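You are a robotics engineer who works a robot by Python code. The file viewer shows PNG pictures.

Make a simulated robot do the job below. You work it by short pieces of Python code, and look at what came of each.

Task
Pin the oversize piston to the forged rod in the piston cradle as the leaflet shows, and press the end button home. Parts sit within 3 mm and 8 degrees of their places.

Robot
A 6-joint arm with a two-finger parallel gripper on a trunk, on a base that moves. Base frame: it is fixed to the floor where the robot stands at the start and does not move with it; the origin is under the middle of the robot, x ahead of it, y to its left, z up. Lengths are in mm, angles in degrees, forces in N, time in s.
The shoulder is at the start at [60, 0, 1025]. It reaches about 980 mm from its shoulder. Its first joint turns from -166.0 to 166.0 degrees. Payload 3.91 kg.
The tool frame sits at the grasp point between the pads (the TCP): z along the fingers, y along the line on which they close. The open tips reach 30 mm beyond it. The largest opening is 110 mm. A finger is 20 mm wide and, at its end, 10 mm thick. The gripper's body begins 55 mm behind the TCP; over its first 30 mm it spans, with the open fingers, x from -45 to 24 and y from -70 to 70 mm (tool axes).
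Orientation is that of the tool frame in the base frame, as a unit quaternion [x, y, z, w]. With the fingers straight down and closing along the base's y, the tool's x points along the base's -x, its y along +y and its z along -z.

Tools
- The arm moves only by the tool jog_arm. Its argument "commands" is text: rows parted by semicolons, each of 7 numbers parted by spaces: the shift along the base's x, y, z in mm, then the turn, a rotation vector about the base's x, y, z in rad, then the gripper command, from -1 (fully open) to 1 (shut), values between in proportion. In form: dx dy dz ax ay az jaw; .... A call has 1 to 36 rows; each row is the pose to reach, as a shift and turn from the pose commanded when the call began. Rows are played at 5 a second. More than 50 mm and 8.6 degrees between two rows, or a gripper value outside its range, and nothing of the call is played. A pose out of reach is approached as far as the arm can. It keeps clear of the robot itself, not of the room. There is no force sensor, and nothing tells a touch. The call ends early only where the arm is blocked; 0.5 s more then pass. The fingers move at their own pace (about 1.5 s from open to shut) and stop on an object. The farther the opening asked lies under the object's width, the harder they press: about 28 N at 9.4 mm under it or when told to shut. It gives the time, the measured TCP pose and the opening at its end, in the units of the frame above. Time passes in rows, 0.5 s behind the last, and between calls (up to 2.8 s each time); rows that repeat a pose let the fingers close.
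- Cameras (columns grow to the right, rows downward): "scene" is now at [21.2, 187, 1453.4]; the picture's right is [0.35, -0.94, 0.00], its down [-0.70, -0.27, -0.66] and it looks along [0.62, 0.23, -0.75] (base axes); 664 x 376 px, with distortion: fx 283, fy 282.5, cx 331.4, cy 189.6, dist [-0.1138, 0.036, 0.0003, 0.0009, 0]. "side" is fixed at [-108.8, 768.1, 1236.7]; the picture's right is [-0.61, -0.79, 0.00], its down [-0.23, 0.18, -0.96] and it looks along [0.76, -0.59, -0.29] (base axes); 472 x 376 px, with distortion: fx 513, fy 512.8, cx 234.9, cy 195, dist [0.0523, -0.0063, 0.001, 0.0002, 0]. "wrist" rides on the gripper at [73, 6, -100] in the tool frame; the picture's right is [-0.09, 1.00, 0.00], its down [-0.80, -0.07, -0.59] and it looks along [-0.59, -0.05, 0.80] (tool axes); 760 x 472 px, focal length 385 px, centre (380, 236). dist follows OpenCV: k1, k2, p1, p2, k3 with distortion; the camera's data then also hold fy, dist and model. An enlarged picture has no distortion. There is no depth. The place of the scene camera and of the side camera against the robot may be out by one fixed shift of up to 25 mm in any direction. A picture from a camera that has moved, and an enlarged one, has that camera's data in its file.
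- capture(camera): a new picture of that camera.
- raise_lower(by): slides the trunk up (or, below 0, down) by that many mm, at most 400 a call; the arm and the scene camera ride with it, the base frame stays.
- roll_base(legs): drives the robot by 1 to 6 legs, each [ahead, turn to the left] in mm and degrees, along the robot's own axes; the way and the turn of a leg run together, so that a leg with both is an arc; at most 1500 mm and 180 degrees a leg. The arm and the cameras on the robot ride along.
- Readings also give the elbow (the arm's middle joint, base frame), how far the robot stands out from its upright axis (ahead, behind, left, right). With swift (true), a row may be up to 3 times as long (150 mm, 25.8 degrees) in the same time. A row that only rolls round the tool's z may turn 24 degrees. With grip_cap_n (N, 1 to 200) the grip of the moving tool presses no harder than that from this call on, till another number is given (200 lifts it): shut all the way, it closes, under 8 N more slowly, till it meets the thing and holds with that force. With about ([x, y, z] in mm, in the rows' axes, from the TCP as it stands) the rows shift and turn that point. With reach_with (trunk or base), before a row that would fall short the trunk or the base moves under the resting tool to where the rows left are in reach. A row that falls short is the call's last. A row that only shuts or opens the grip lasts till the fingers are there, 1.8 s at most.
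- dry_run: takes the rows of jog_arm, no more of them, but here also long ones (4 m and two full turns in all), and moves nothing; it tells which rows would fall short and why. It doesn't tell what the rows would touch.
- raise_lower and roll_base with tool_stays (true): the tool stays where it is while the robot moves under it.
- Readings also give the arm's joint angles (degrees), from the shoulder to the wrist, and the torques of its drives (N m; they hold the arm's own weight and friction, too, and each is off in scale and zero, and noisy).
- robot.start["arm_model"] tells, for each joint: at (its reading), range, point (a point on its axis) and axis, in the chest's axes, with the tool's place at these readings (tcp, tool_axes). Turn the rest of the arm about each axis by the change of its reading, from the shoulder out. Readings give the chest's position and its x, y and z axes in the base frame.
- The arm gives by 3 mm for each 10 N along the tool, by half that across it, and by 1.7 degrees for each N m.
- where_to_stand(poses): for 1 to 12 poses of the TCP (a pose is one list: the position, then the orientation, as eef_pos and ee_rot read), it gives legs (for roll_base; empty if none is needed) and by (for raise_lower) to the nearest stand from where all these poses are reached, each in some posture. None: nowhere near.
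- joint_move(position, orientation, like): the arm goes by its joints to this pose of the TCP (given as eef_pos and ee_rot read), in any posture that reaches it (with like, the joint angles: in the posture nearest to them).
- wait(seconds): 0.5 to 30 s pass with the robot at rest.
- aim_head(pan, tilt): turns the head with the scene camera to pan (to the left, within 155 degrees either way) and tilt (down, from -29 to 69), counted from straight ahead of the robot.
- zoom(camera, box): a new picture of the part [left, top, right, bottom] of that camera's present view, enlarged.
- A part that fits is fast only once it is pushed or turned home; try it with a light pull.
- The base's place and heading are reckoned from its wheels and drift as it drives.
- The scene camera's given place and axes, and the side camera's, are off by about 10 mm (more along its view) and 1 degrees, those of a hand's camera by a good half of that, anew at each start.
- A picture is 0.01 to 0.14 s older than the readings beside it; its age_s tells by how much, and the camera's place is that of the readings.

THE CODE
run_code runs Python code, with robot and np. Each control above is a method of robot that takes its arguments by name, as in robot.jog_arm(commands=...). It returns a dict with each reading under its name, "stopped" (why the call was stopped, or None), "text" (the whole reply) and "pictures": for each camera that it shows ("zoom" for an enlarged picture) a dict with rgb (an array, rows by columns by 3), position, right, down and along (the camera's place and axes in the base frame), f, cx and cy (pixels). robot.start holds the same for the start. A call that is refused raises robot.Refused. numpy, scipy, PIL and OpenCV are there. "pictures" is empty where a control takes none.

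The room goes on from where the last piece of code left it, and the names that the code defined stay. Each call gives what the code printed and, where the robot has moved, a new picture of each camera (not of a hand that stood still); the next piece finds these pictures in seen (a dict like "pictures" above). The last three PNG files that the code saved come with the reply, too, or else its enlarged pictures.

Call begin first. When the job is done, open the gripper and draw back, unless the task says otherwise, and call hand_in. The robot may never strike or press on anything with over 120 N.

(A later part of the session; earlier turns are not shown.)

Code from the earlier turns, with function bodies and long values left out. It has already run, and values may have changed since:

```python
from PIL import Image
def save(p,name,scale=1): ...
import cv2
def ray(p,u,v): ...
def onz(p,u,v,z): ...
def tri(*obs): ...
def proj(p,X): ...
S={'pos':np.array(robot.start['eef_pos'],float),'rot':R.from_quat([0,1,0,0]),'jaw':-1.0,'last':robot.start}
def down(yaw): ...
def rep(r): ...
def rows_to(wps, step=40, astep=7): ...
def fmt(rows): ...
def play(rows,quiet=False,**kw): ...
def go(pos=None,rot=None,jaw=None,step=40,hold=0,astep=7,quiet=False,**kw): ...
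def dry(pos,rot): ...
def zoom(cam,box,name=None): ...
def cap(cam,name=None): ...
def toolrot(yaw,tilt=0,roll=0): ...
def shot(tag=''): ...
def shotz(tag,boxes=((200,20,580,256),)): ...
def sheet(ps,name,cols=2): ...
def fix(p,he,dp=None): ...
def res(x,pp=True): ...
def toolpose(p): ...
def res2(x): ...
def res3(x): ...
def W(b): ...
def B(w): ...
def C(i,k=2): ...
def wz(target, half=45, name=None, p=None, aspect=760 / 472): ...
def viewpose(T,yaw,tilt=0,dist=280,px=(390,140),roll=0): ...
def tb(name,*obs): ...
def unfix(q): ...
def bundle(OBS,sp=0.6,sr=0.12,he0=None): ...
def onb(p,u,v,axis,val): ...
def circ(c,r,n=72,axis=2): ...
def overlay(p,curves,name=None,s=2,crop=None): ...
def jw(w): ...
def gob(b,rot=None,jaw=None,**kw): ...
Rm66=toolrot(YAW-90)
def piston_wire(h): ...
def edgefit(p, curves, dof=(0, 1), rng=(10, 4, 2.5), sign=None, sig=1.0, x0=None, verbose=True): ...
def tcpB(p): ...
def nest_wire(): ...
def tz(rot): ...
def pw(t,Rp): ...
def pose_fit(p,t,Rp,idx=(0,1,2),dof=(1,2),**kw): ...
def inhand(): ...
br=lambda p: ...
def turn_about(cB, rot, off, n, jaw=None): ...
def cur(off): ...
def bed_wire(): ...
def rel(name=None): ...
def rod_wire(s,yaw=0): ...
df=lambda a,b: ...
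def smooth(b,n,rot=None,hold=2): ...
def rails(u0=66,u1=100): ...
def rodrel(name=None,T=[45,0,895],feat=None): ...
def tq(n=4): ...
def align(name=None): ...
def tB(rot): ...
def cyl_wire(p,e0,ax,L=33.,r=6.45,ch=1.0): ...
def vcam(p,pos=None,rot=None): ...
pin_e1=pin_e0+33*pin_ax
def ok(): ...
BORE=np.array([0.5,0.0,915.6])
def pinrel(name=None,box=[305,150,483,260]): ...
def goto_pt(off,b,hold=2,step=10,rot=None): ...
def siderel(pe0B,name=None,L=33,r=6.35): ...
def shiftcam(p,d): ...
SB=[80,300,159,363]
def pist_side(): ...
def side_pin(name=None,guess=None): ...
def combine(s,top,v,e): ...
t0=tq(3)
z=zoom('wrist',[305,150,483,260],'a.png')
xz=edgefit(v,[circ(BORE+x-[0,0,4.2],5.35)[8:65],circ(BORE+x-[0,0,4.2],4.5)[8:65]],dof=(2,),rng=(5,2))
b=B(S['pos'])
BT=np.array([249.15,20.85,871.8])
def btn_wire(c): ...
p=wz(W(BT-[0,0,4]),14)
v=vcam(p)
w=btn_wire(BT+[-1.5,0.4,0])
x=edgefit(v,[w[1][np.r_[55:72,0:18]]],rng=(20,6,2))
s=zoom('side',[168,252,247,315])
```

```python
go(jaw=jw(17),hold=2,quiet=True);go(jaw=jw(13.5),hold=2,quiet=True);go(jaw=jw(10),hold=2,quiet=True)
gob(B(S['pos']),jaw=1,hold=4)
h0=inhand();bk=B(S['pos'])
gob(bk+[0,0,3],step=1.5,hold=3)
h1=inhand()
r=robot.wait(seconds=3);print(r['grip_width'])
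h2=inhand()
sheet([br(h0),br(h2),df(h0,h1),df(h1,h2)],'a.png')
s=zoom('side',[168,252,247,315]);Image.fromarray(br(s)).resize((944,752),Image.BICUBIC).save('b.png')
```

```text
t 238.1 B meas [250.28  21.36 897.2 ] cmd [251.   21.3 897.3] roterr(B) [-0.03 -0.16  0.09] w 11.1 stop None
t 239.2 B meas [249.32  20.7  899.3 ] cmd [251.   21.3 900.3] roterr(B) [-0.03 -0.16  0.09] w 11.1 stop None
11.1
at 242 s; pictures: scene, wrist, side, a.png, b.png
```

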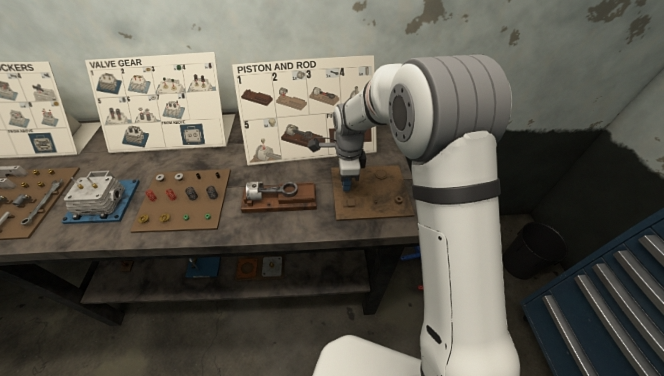

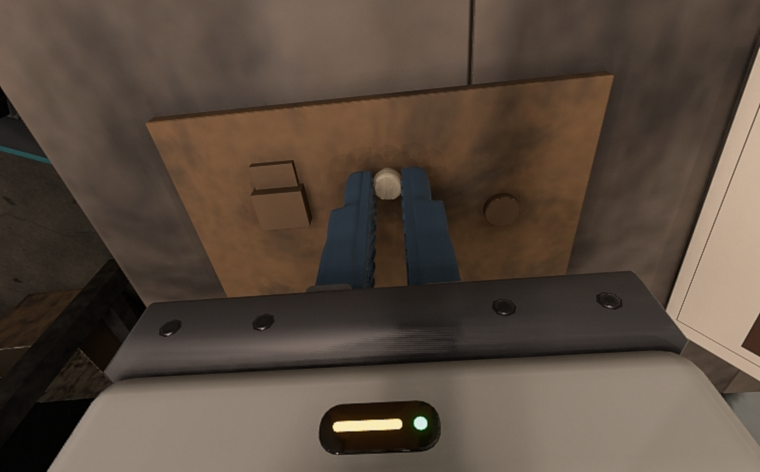

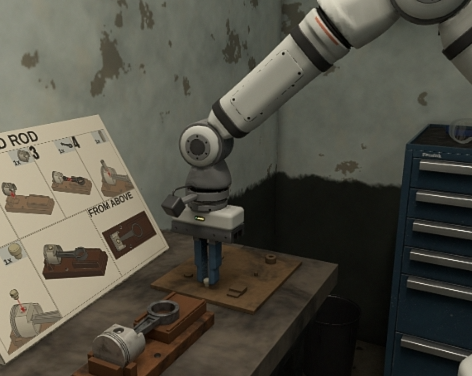

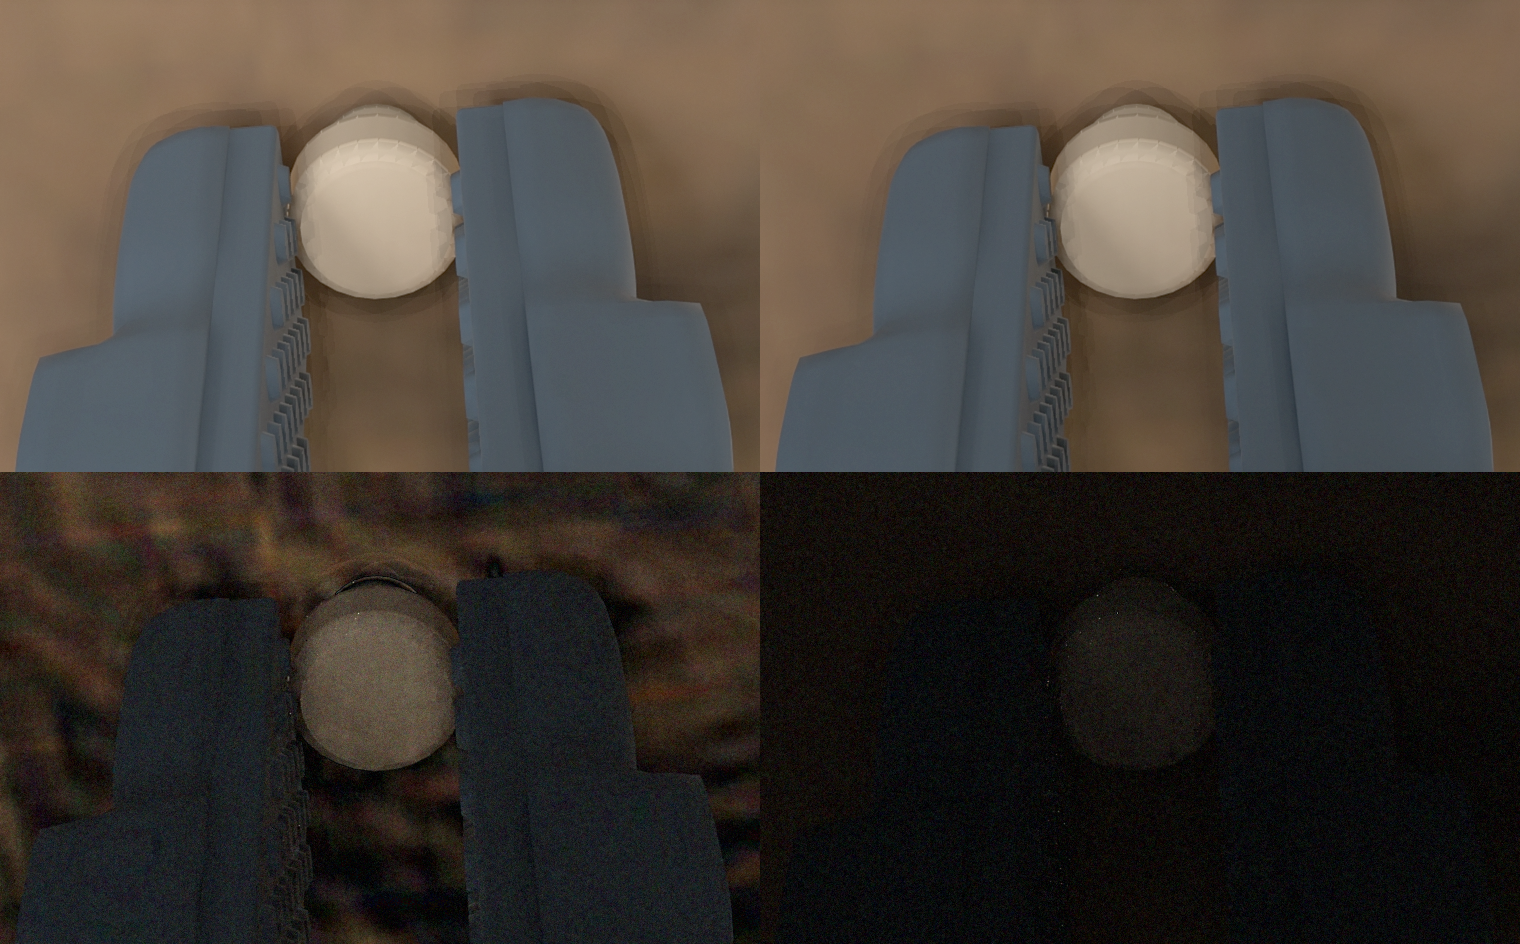

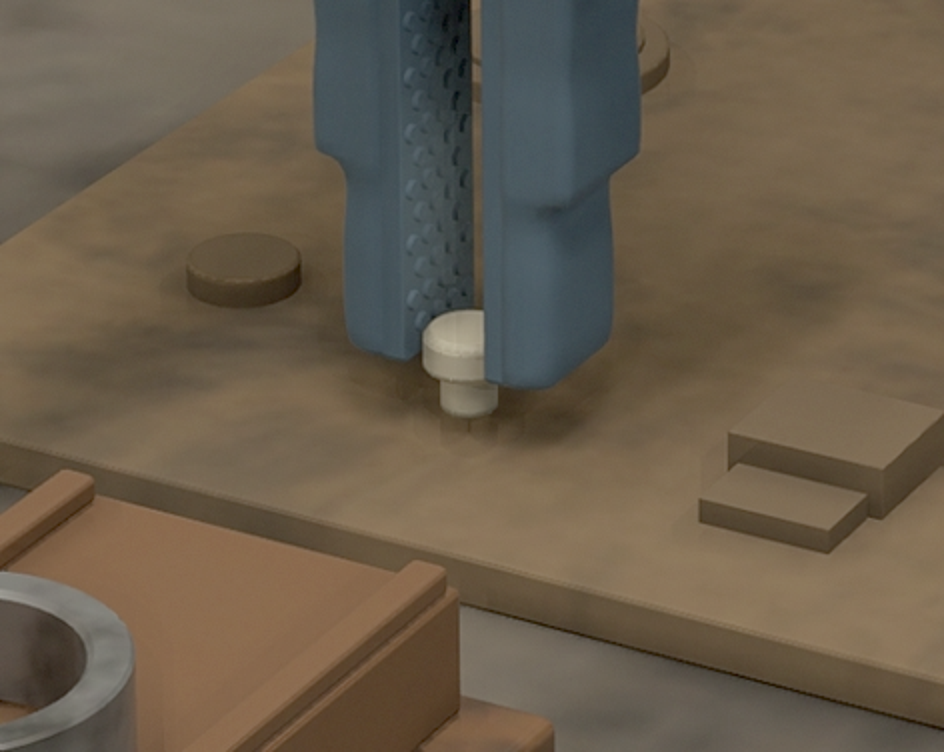

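```python
v=vcam(h2,W(bk),Rm66)
w=btn_wire(BT+[-1.3,0.4,0]);x=edgefit(v,[w[1][np.r_[60:72,0:13]]],rng=(20,6,2))
btop=tB(Rm66).T@(BT+[-1.3,0.4,0]+x-bk);print(btop)
okb=lambda:S['last']['grip_width']>10
smooth([251,21,935],5)
if okb(): smooth([200,12,972],6)
if okb(): smooth([3.3,0,972],15)
if okb(): goto_pt(btop,[0,0,916.6+12.9+7])
h3=inhand();sheet([br(h3),df(h2,h3)],'c.png')
def btnrel(name=None,sname=None):
    z=zoom('wrist',[320,125,460,212]);v=vcam(z)
    bo=BORE+[-0.4,0,1.0]
    x=edgefit(v,[circ(bo,6.58)[np.r_[24:49]],np.array([[-10.3,-5,0],[-10.3,5,0]])[:0].reshape(0,3) if False else circ(bo,6.58)[np.r_[24:49]]],rng=(20,6,2))
    e=cur(btop)-bo-x;print('wrist: button top minus bore',e)
    if name: overlay(v,[circ(bo+x,6.58)]+btn_wire(cur(btop)),name)
    return e,v
e,v=btnrel('a.png')
s=zoom('side',SB);Image.fromarray(br(s)).resize((1416,1128),Image.BICUBIC).save('b.png')
```

```text
shift [-0.12  0.16  0.  ] median resid px 0.22
[ 3.27  0.11 25.5 ]
B meas [251.9   19.86 934.1 ] cmd [251.  21. 935.] w 11.1 tq [-0.09, -19.8, 0.99, -9.62, 0.0, 0.02, -0.04] None
B meas [200.51  12.41 971.4 ] cmd [200.  12. 972.] w 11.1 tq [0.19, -19.5, 0.99, -9.46, 0.07, -0.06, -0.07] None
B meas [  2.36   0.33 971.4 ] cmd [  3.3   0.  972. ] w 11.1 tq [-0.27, -22.87, 1.06, -10.54, 0.01, 0.05, -0.01] None
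shift [0.42 0.32 0.  ] median resid px 0.23
wrist: button top minus bore [-0.52 -0.32 19.9 ]
at 250 s; pictures: scene, wrist, side, c.png, a.png, b.png
```

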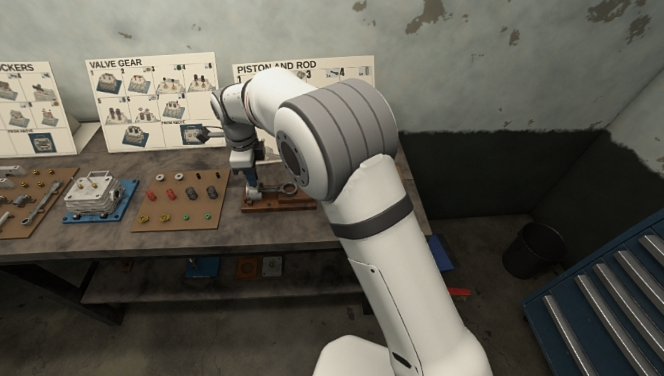

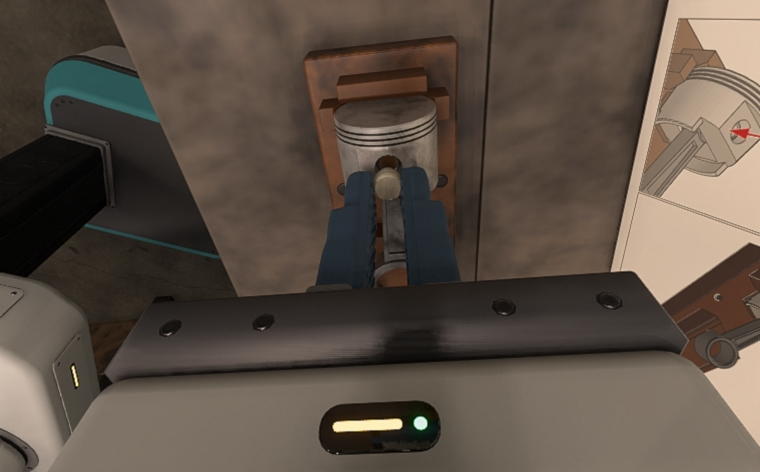

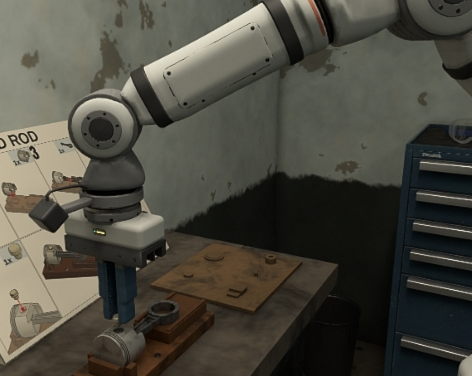

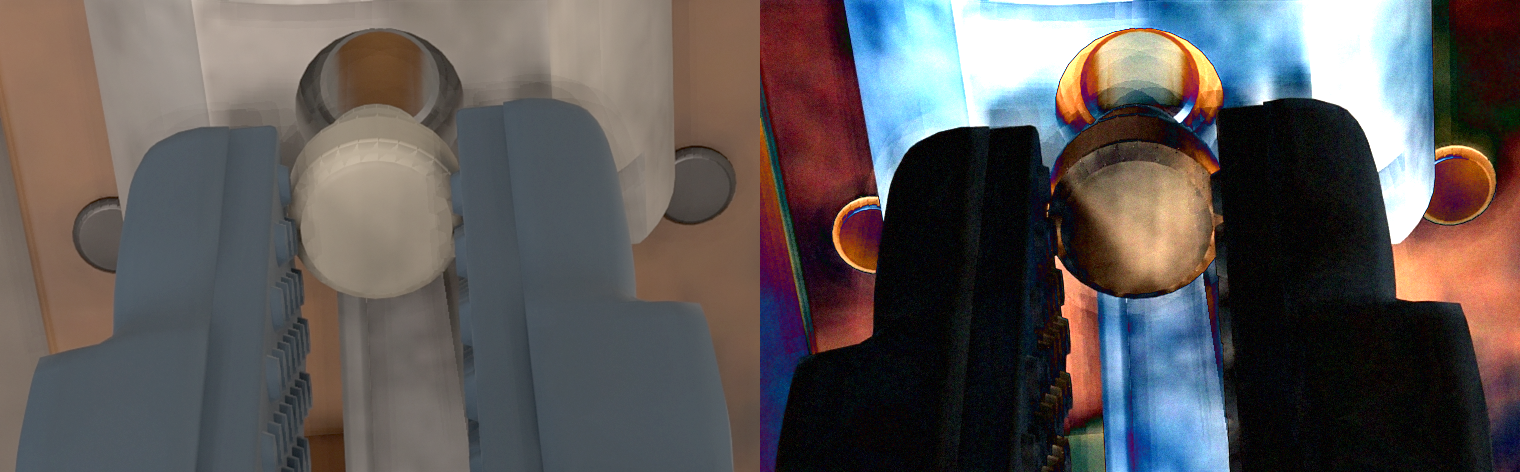

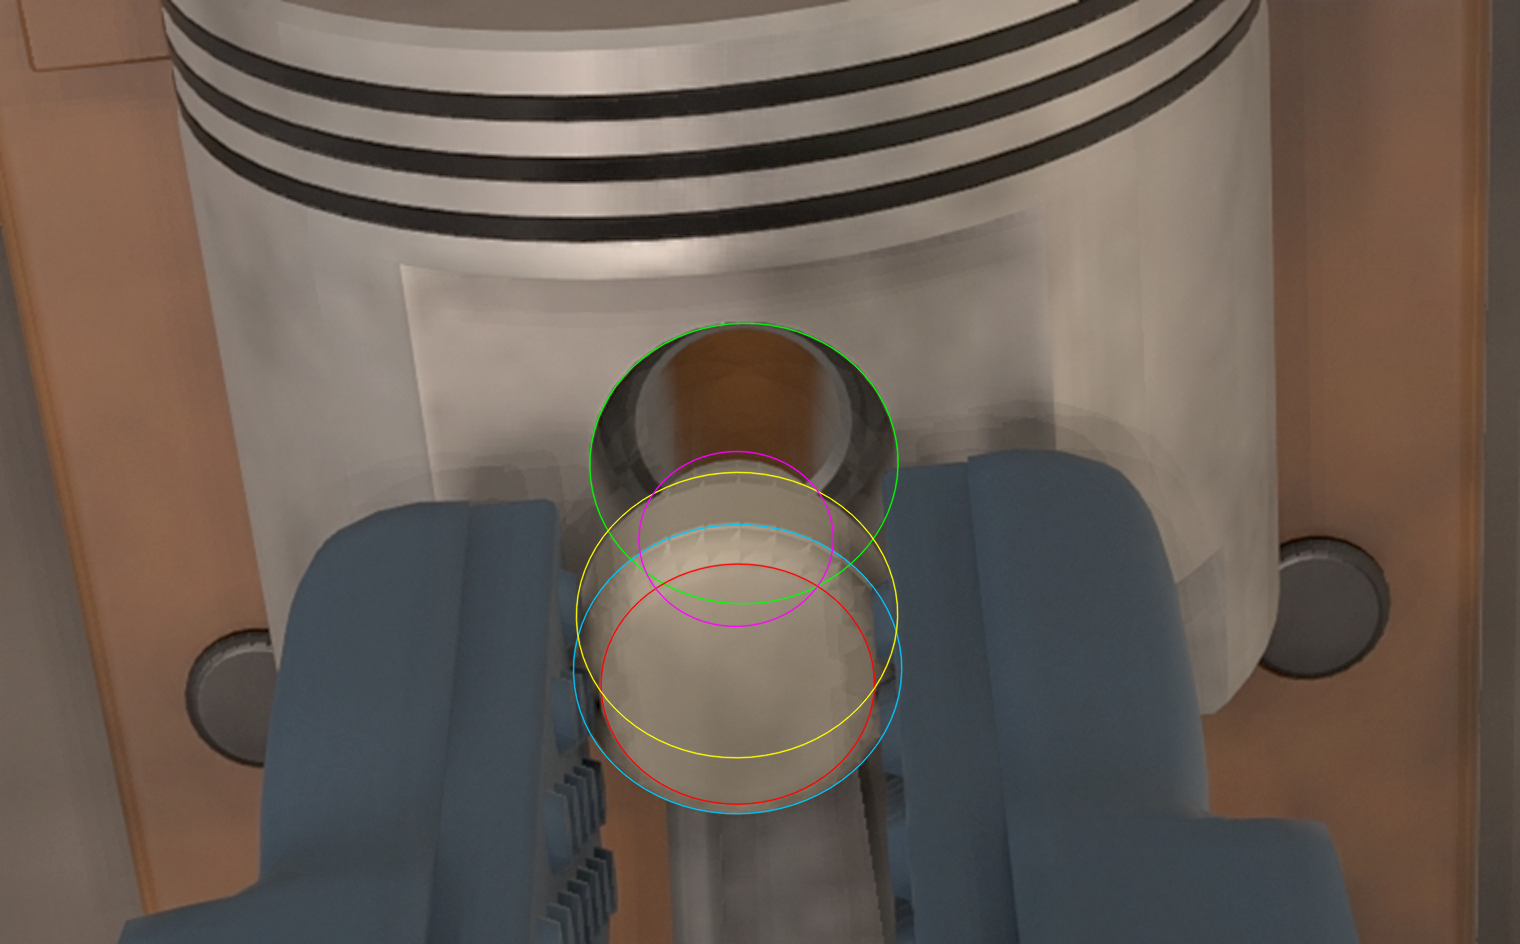

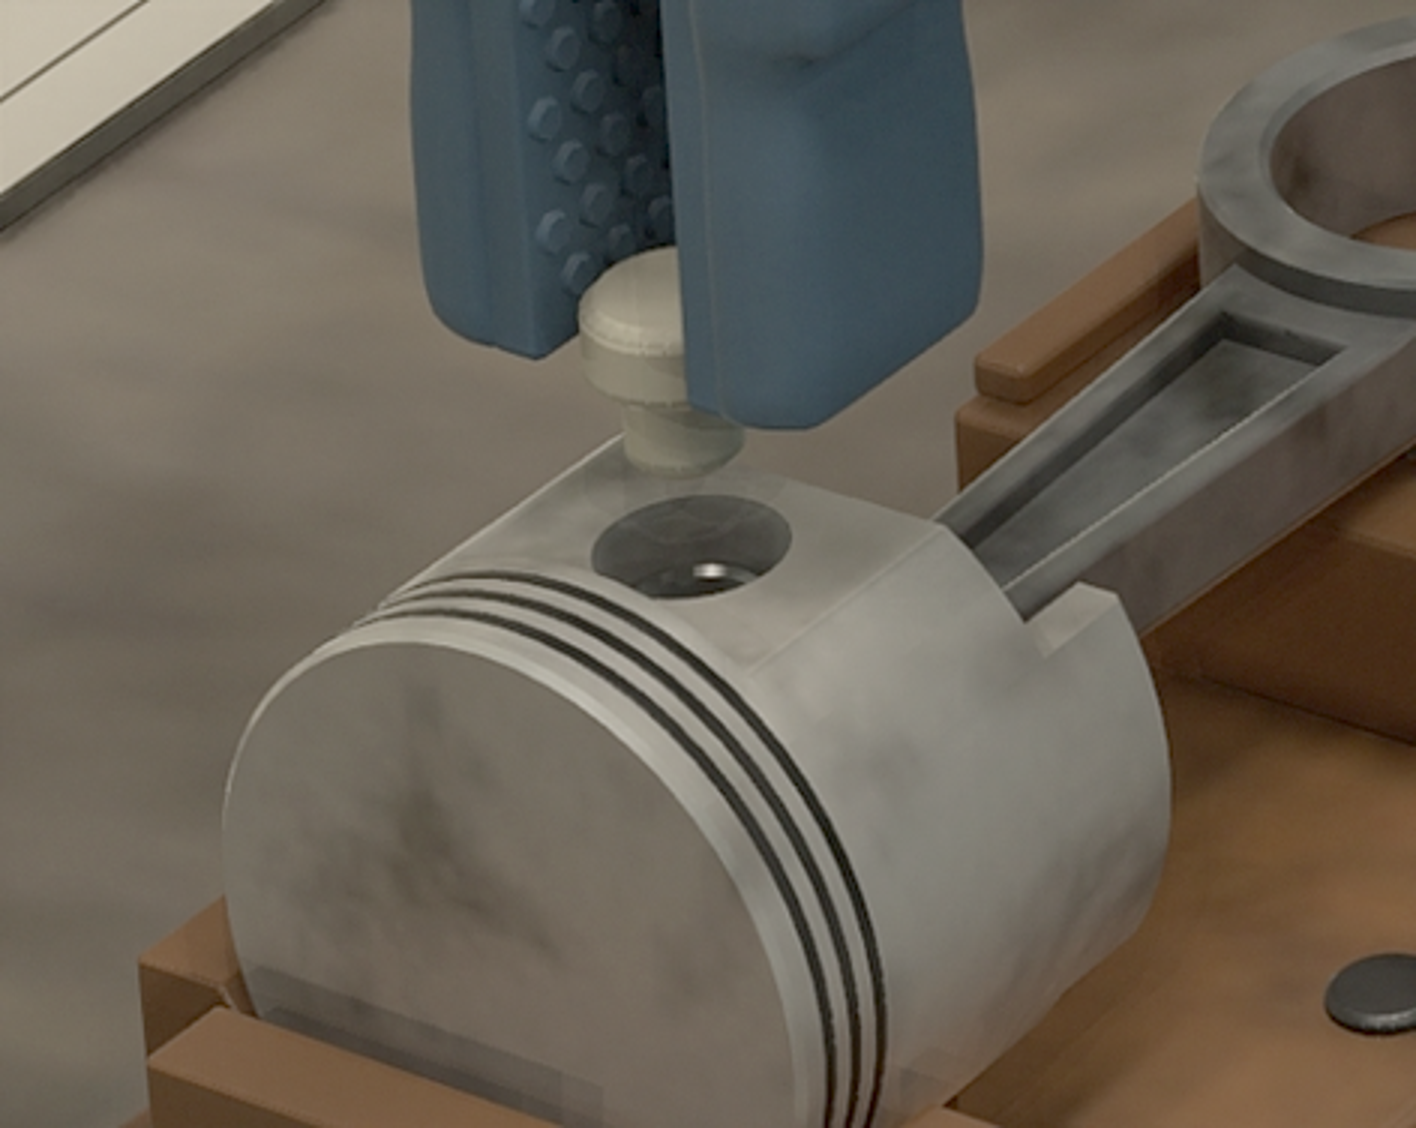

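```python
goto_pt(btop,[0.45,0.3,930]);goto_pt(btop,[0.45,0.3,926.5]);t0=tq(3);print(t0)
e,v=btnrel('a.png')
s=zoom('side',SB);Image.fromarray(br(s)).resize((1416,1128),Image.BICUBIC).save('b.png')
```

```text
[ -0.04 -23.06   1.12 -10.15   0.01  -0.    -0.04]
shift [-0.18  0.14  0.  ] median resid px 0.26
wrist: button top minus bore [0.53 0.16 9.9 ]
at 252 s; pictures: scene, wrist, side, a.png, b.png
```

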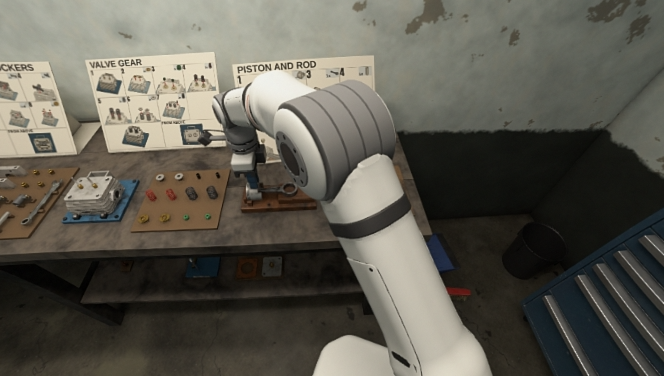

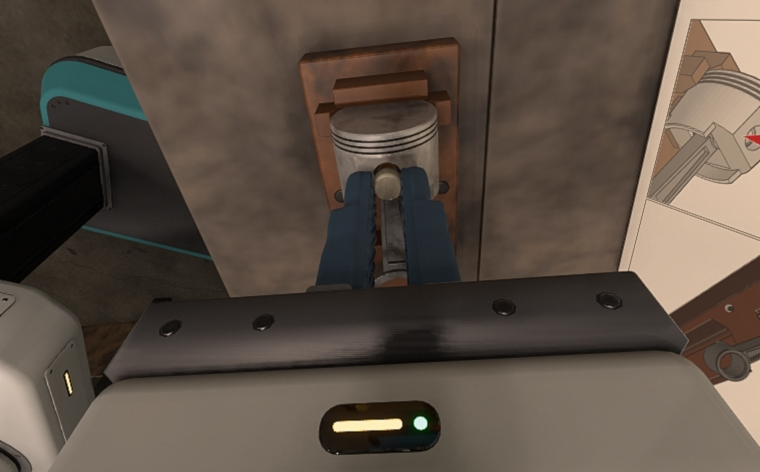

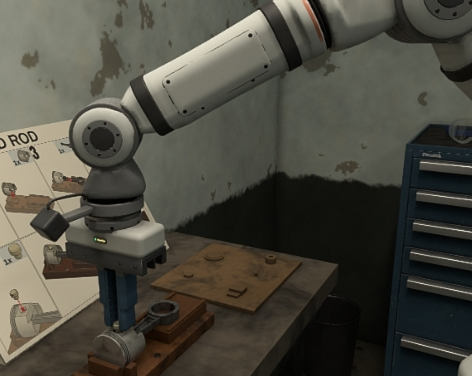

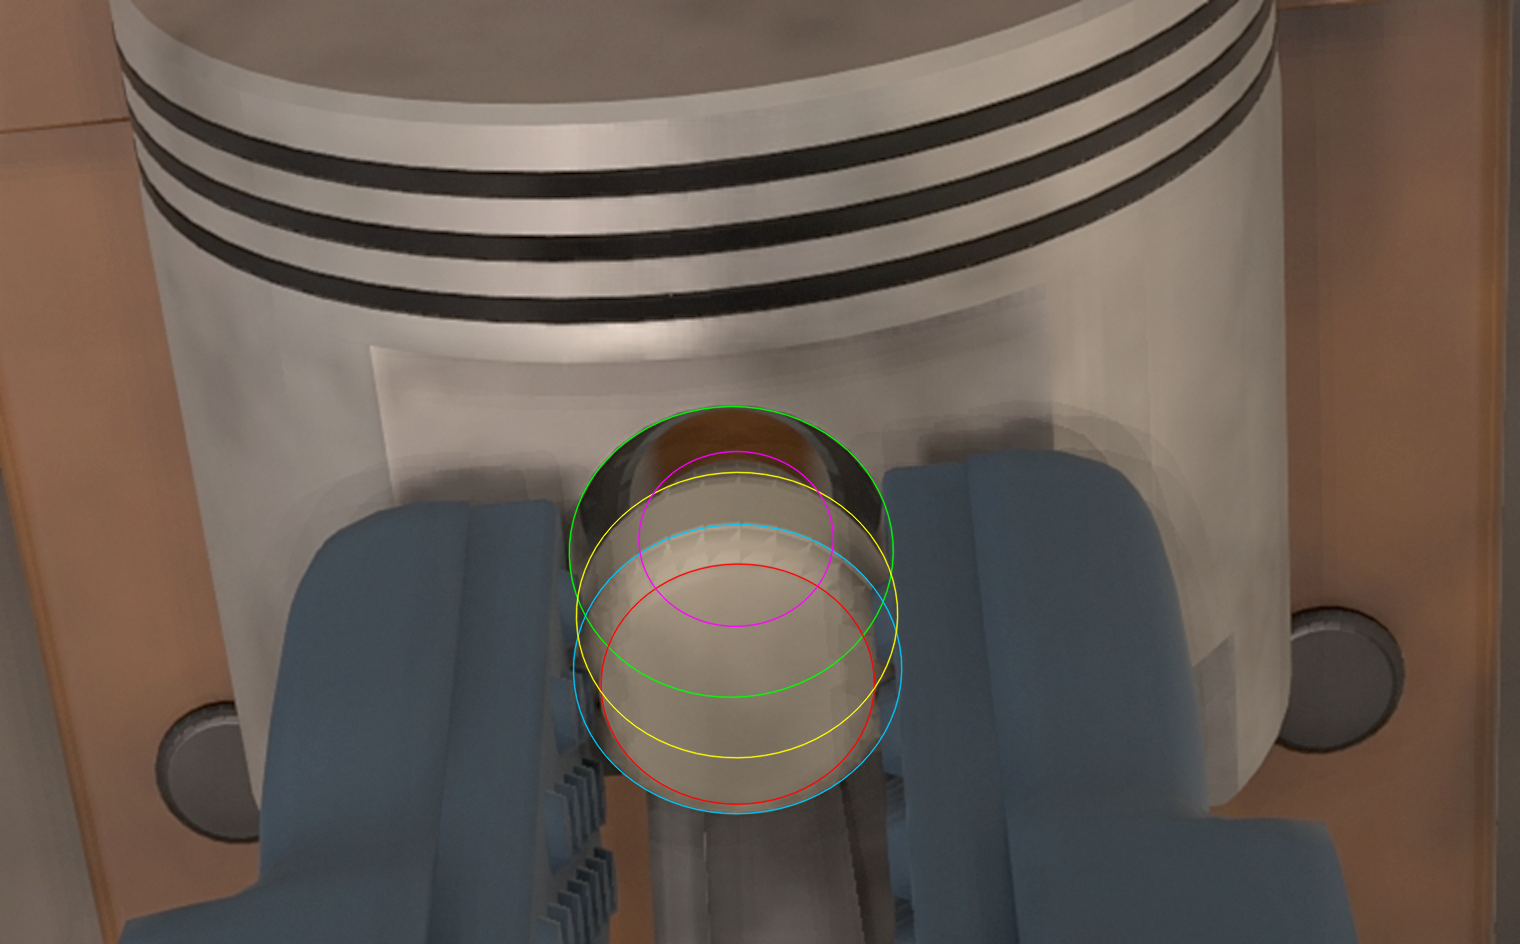

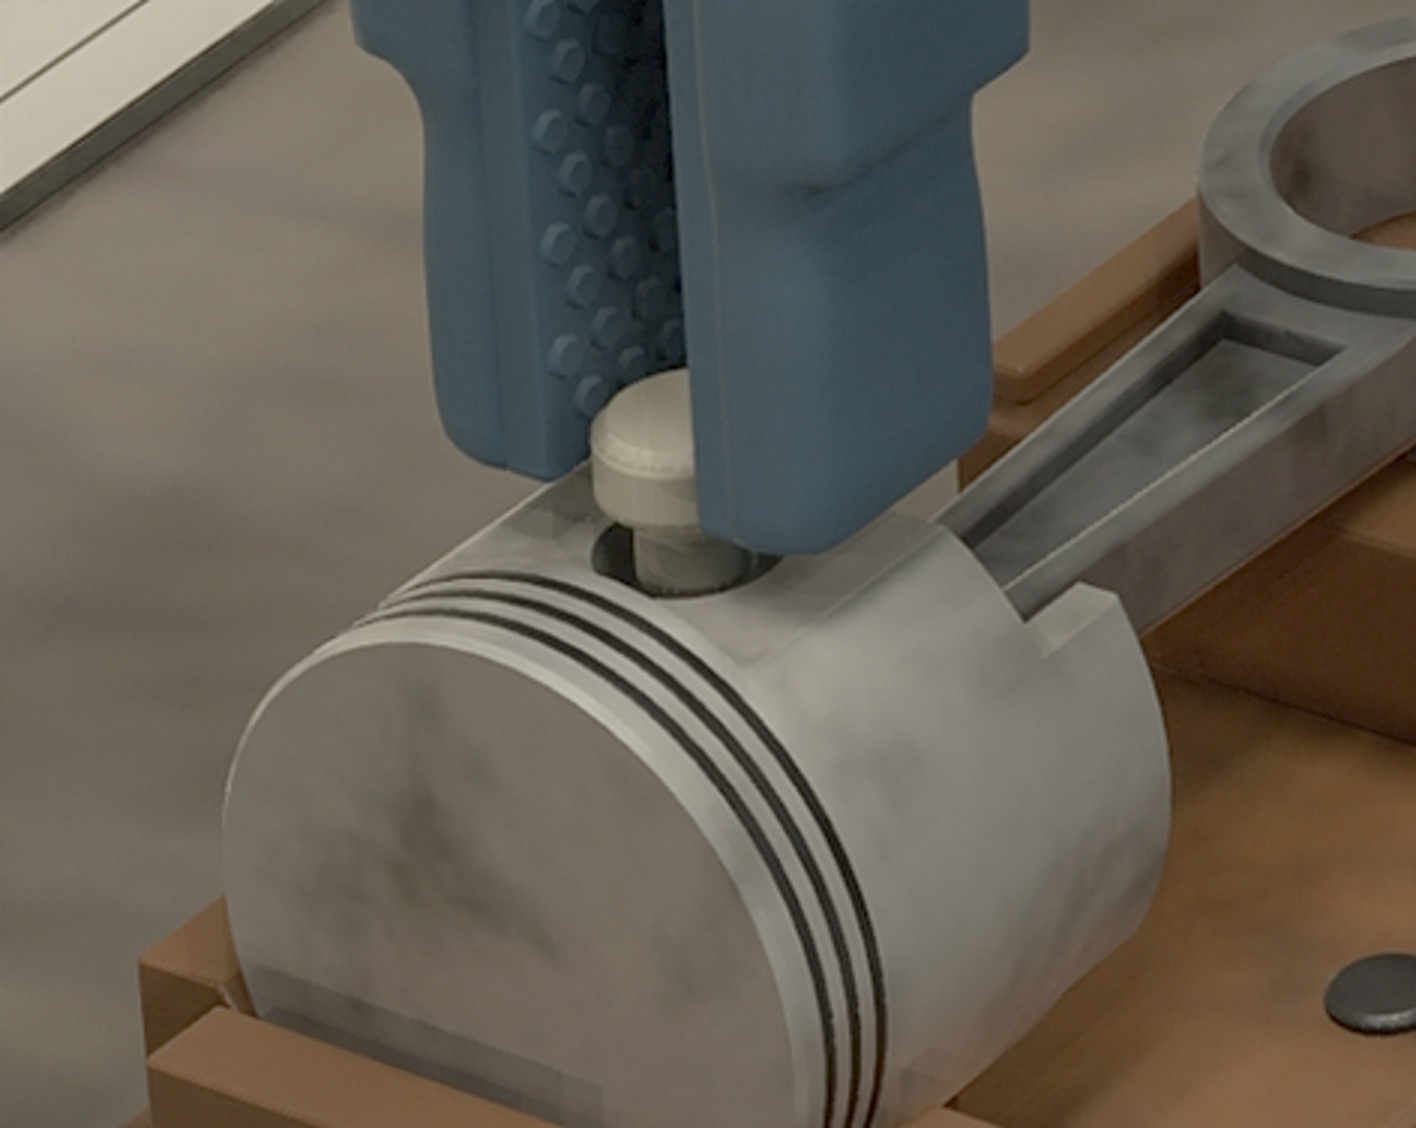

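```python
for zz in (925,923.6,922.3,921.1,920):
    r=goto_pt(btop,[0.15,0.18,zz]);t=tq(3);print(zz,t-t0,r['grip_width'])
    if t[1]-t0[1]>1.0: break
e,v=btnrel('a.png')
s=zoom('side',SB);Image.fromarray(br(s)).resize((1416,1128),Image.BICUBIC).save('b.png')
```

```text
925 [-0.01  0.06 -0.09  0.04  0.01  0.01 -0.01] 11.1
923.6 [-0.01  0.02 -0.1   0.04  0.    0.01 -0.01] 11.1
922.3 [ 0.21  0.97 -0.12  0.57 -0.07 -0.01 -0.  ] 11.1
921.1 [ 0.18  0.2  -0.06  0.1  -0.05 -0.01 -0.01] 11.1
920 [ 0.37  0.71 -0.1   0.27 -0.12 -0.05  0.  ] 11.1
shift [-0.51 -0.02  0.  ] median resid px 0.19
wrist: button top minus bore [0.56 0.2  3.4 ]
at 260 s; pictures: scene, wrist, side, a.png, b.png
```

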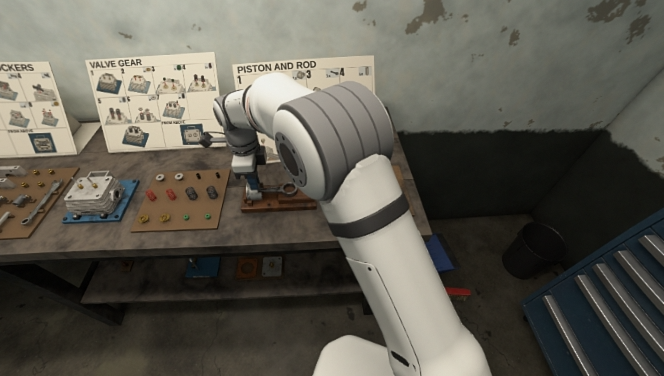

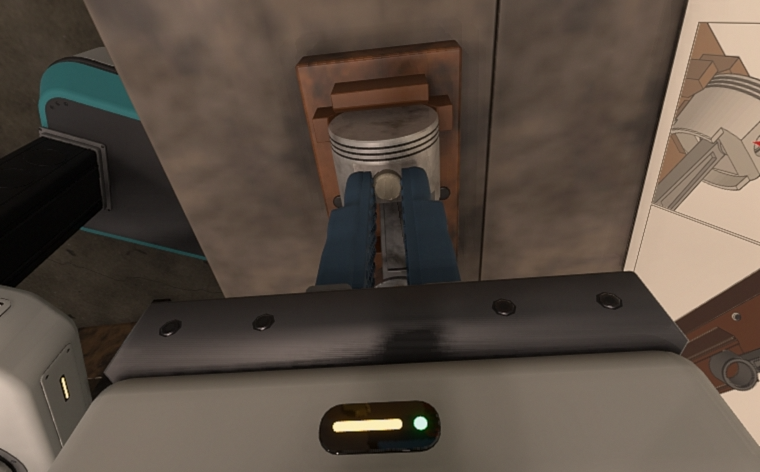

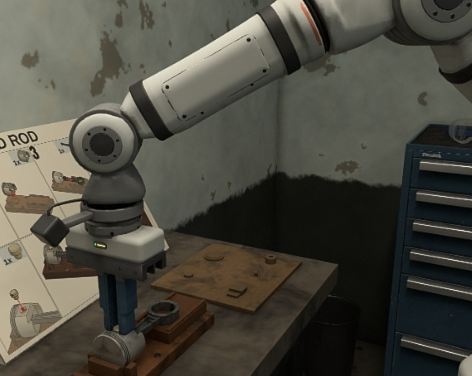

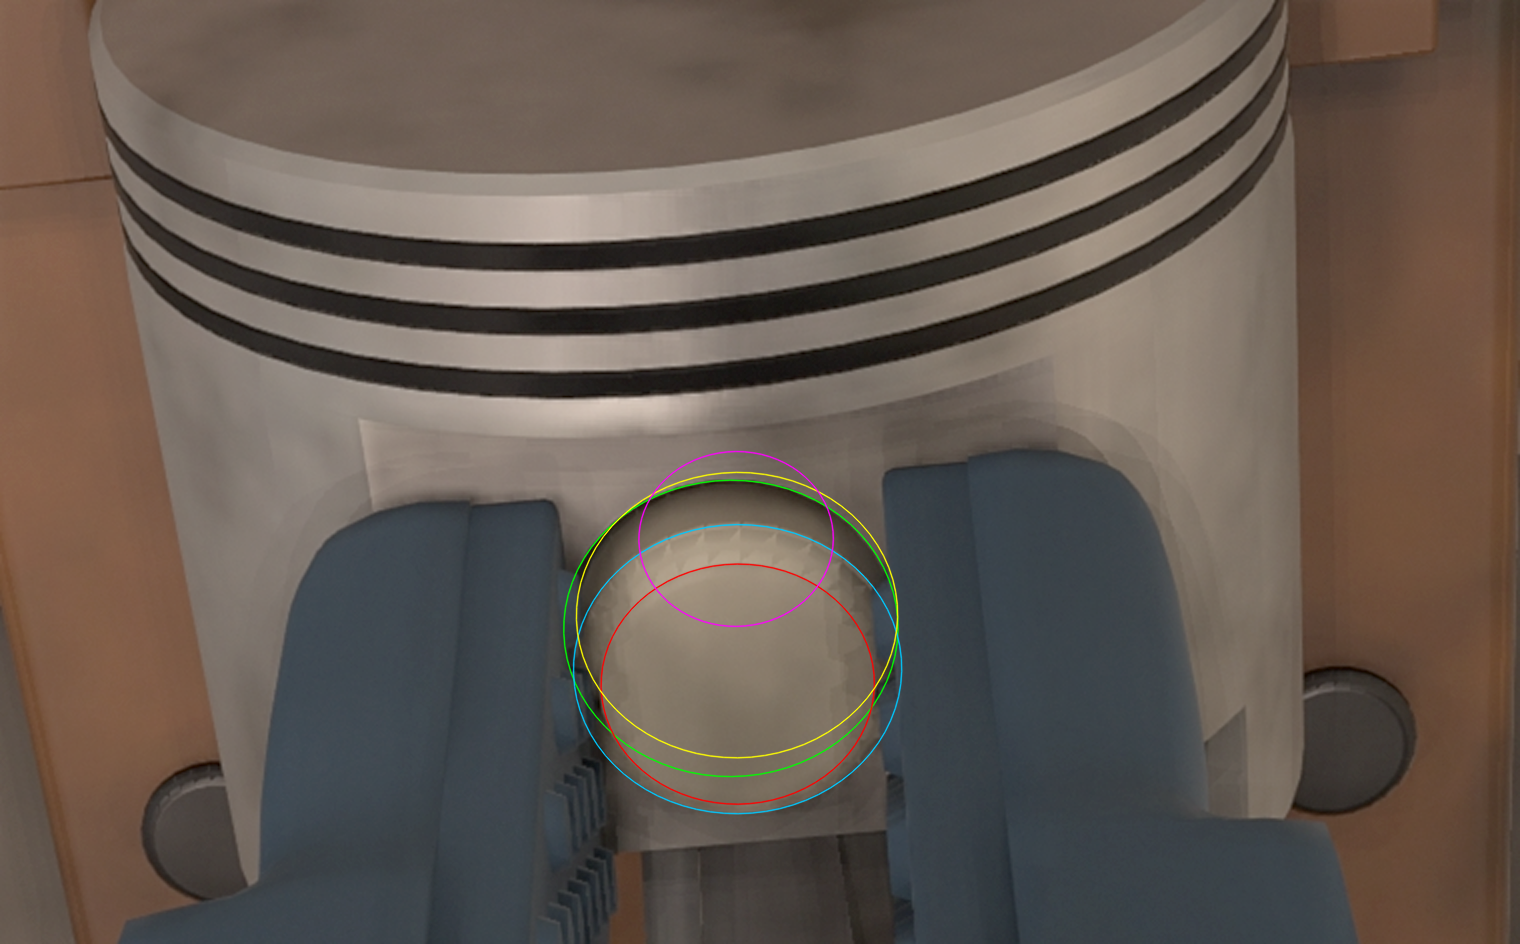

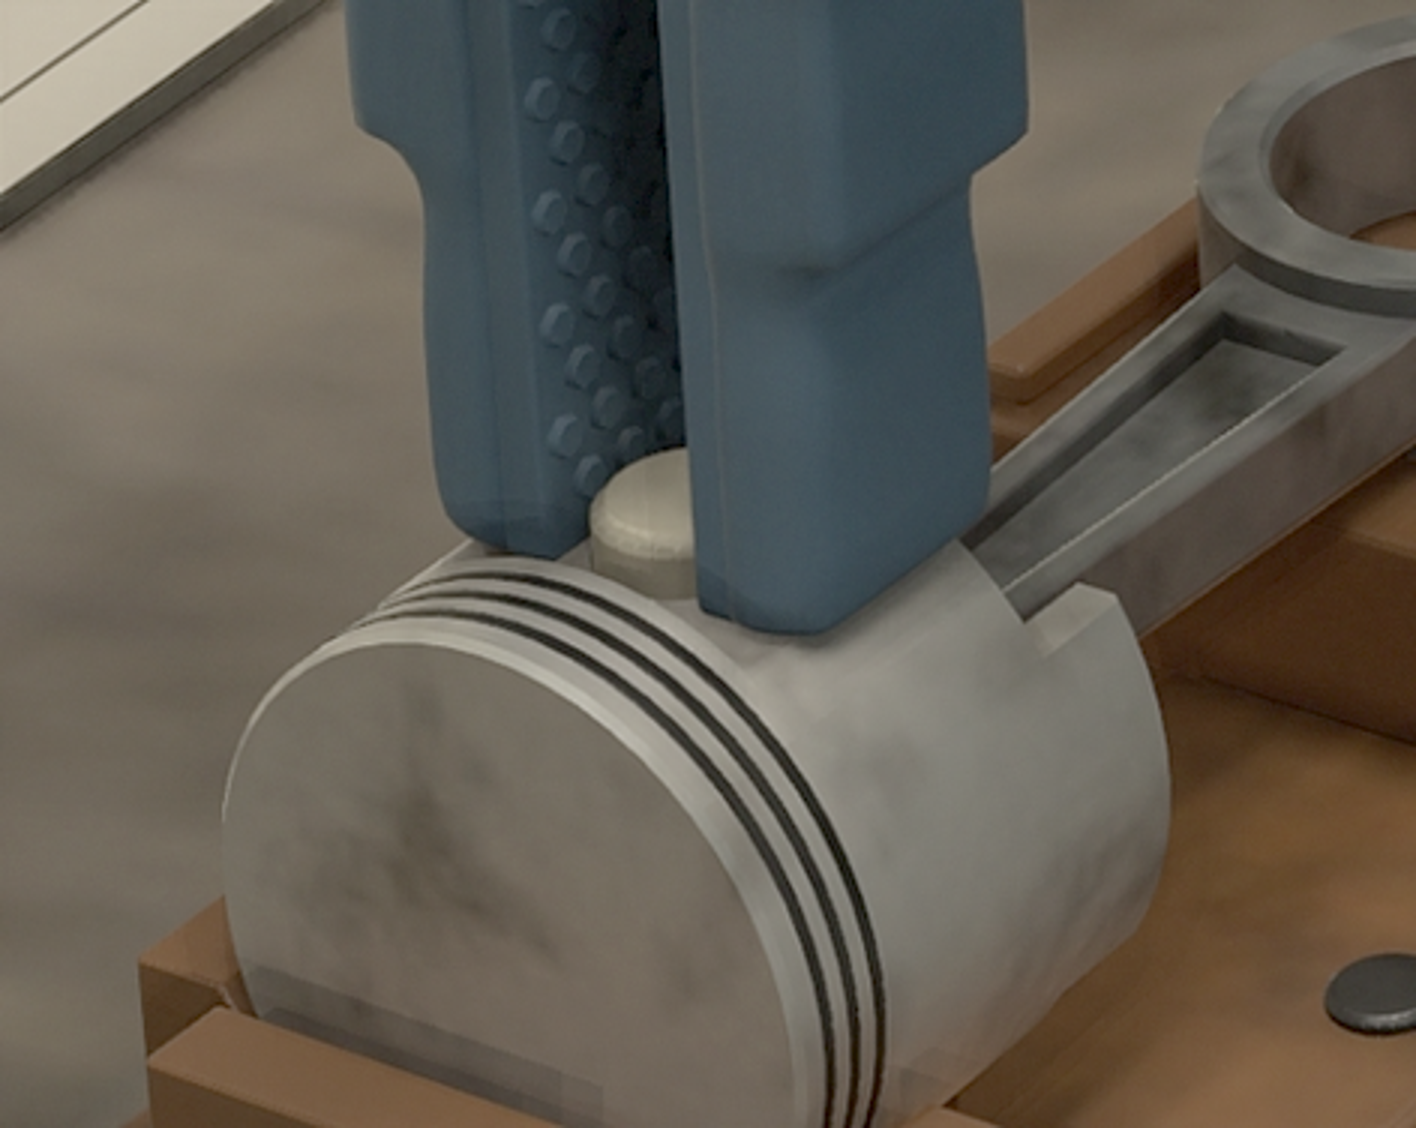

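```python
go(jaw=jw(12),hold=1,quiet=True);go(jaw=jw(19),hold=3,quiet=True)
b=B(S['pos']);print(b,S['last']['grip_width'])
gob(b+[0,0,16],step=4,hold=2)
z=zoom('wrist',[320,125,460,212],'a.png')
sB0=zoom('side',SB);Image.fromarray(br(sB0)).resize((1416,1128),Image.BICUBIC).save('b.png')
```

```text
[  3.42   0.07 945.5 ] 19.9
t 263.7 B meas [  2.58   0.56 961.9 ] cmd [  3.42   0.07 961.5 ] roterr(B) [-0.    0.    0.09] w 19.9 stop None
at 264 s; pictures: scene, wrist, side, a.png, b.png
```

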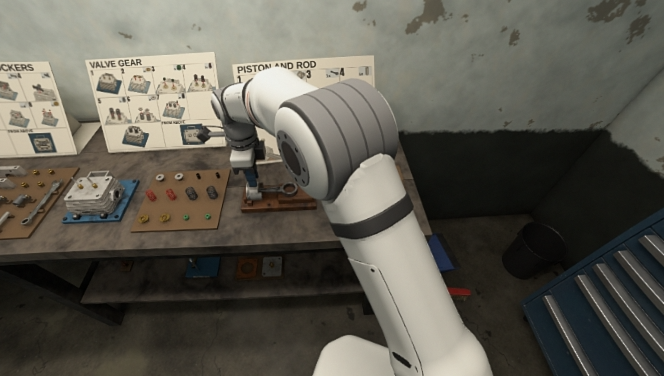

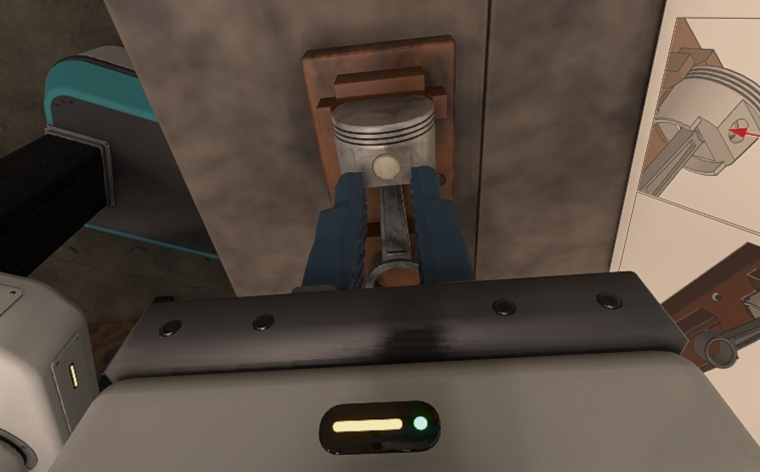

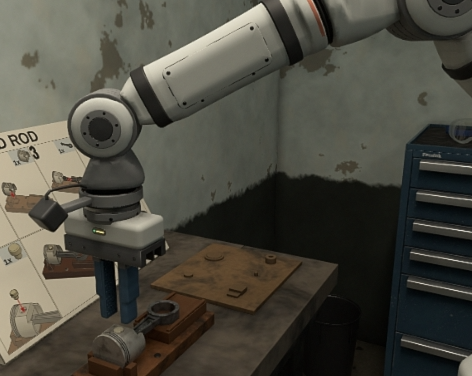

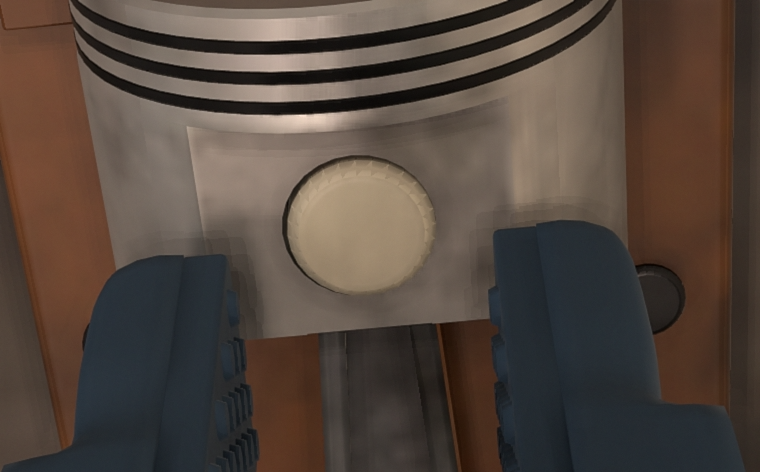

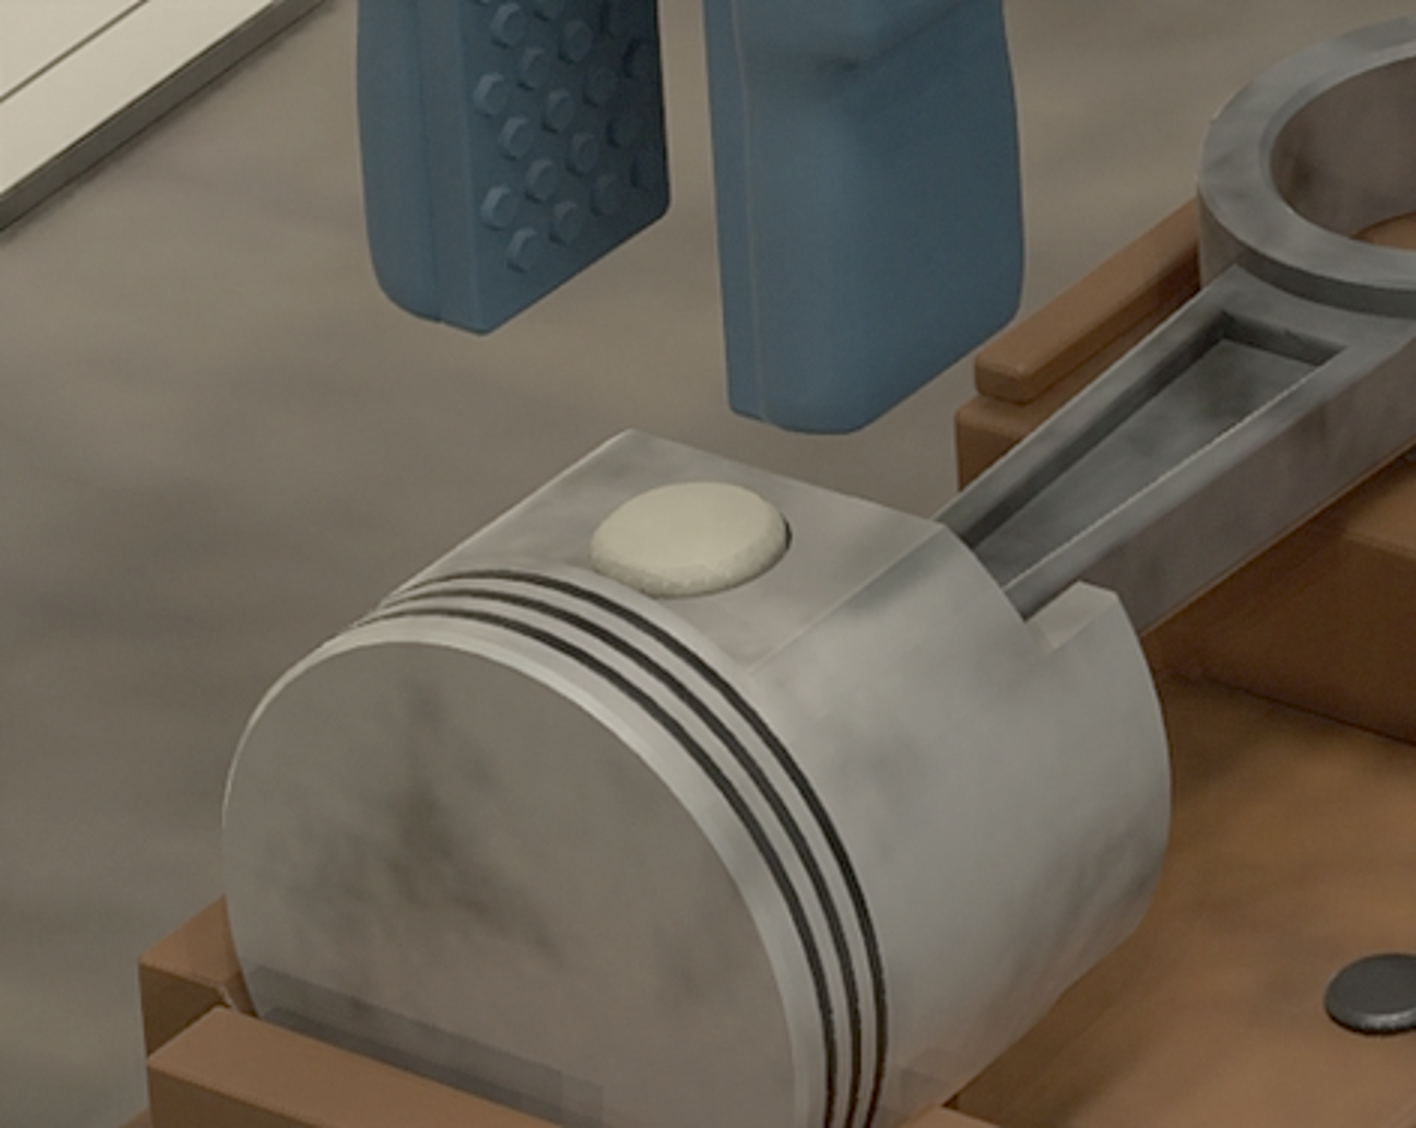

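```python
go(jaw=1,hold=4,quiet=True);print(S['last']['grip_width'])
gob([1.8,0.1,950],step=5,hold=2,quiet=True);t0=tq(3)
ims=[]
for zz in (947.5,946,944.5,943,941.5,940,938.5):
    r=gob([1.8,0.1,zz],step=2,hold=2,quiet=True)
    if r['stopped']: print('stopped',r['stopped']);break
    t=tq(2);F=(t[1]-t0[1])/0.635
    print(zz,'F~%.1f N'%F,t-t0,B(r['eef_pos']))
    if zz in(946,943,940,938.5): ims.append(cv2.resize(br(zoom('side',SB))[100:260,130:330],None,fx=3,fy=3,interpolation=cv2.INTER_CUBIC))
    if F>30: break
sheet(ims,'a.png')
```

```text
0.0
947.5 F~0.0 N [ 0.    0.02  0.02 -0.02  0.   -0.01 -0.01] [  2.08  -0.31 948.4 ]
946 F~4.1 N [-0.02  2.59  0.01  1.51 -0.01 -0.08 -0.01] [  2.08  -0.31 948.3 ]
944.5 F~7.6 N [-0.01  4.81  0.03  2.89  0.   -0.14 -0.01] [  2.08  -0.31 948.3 ]
943 F~9.3 N [-0.04  5.89  0.03  3.67 -0.01 -0.16 -0.  ] [  2.08  -0.31 948.2 ]
941.5 F~11.1 N [-0.1   7.02 -0.05  4.37  0.   -0.18  0.  ] [  2.17  -0.35 948.2 ]
940 F~14.7 N [-0.12  9.31  0.02  5.82  0.02 -0.22 -0.  ] [  2.17  -0.35 948.2 ]
938.5 F~16.3 N [-0.13 10.35  0.03  6.55  0.02 -0.24  0.  ] [  2.17  -0.35 948.1 ]
at 277 s; pictures: scene, wrist, side, a.png
```

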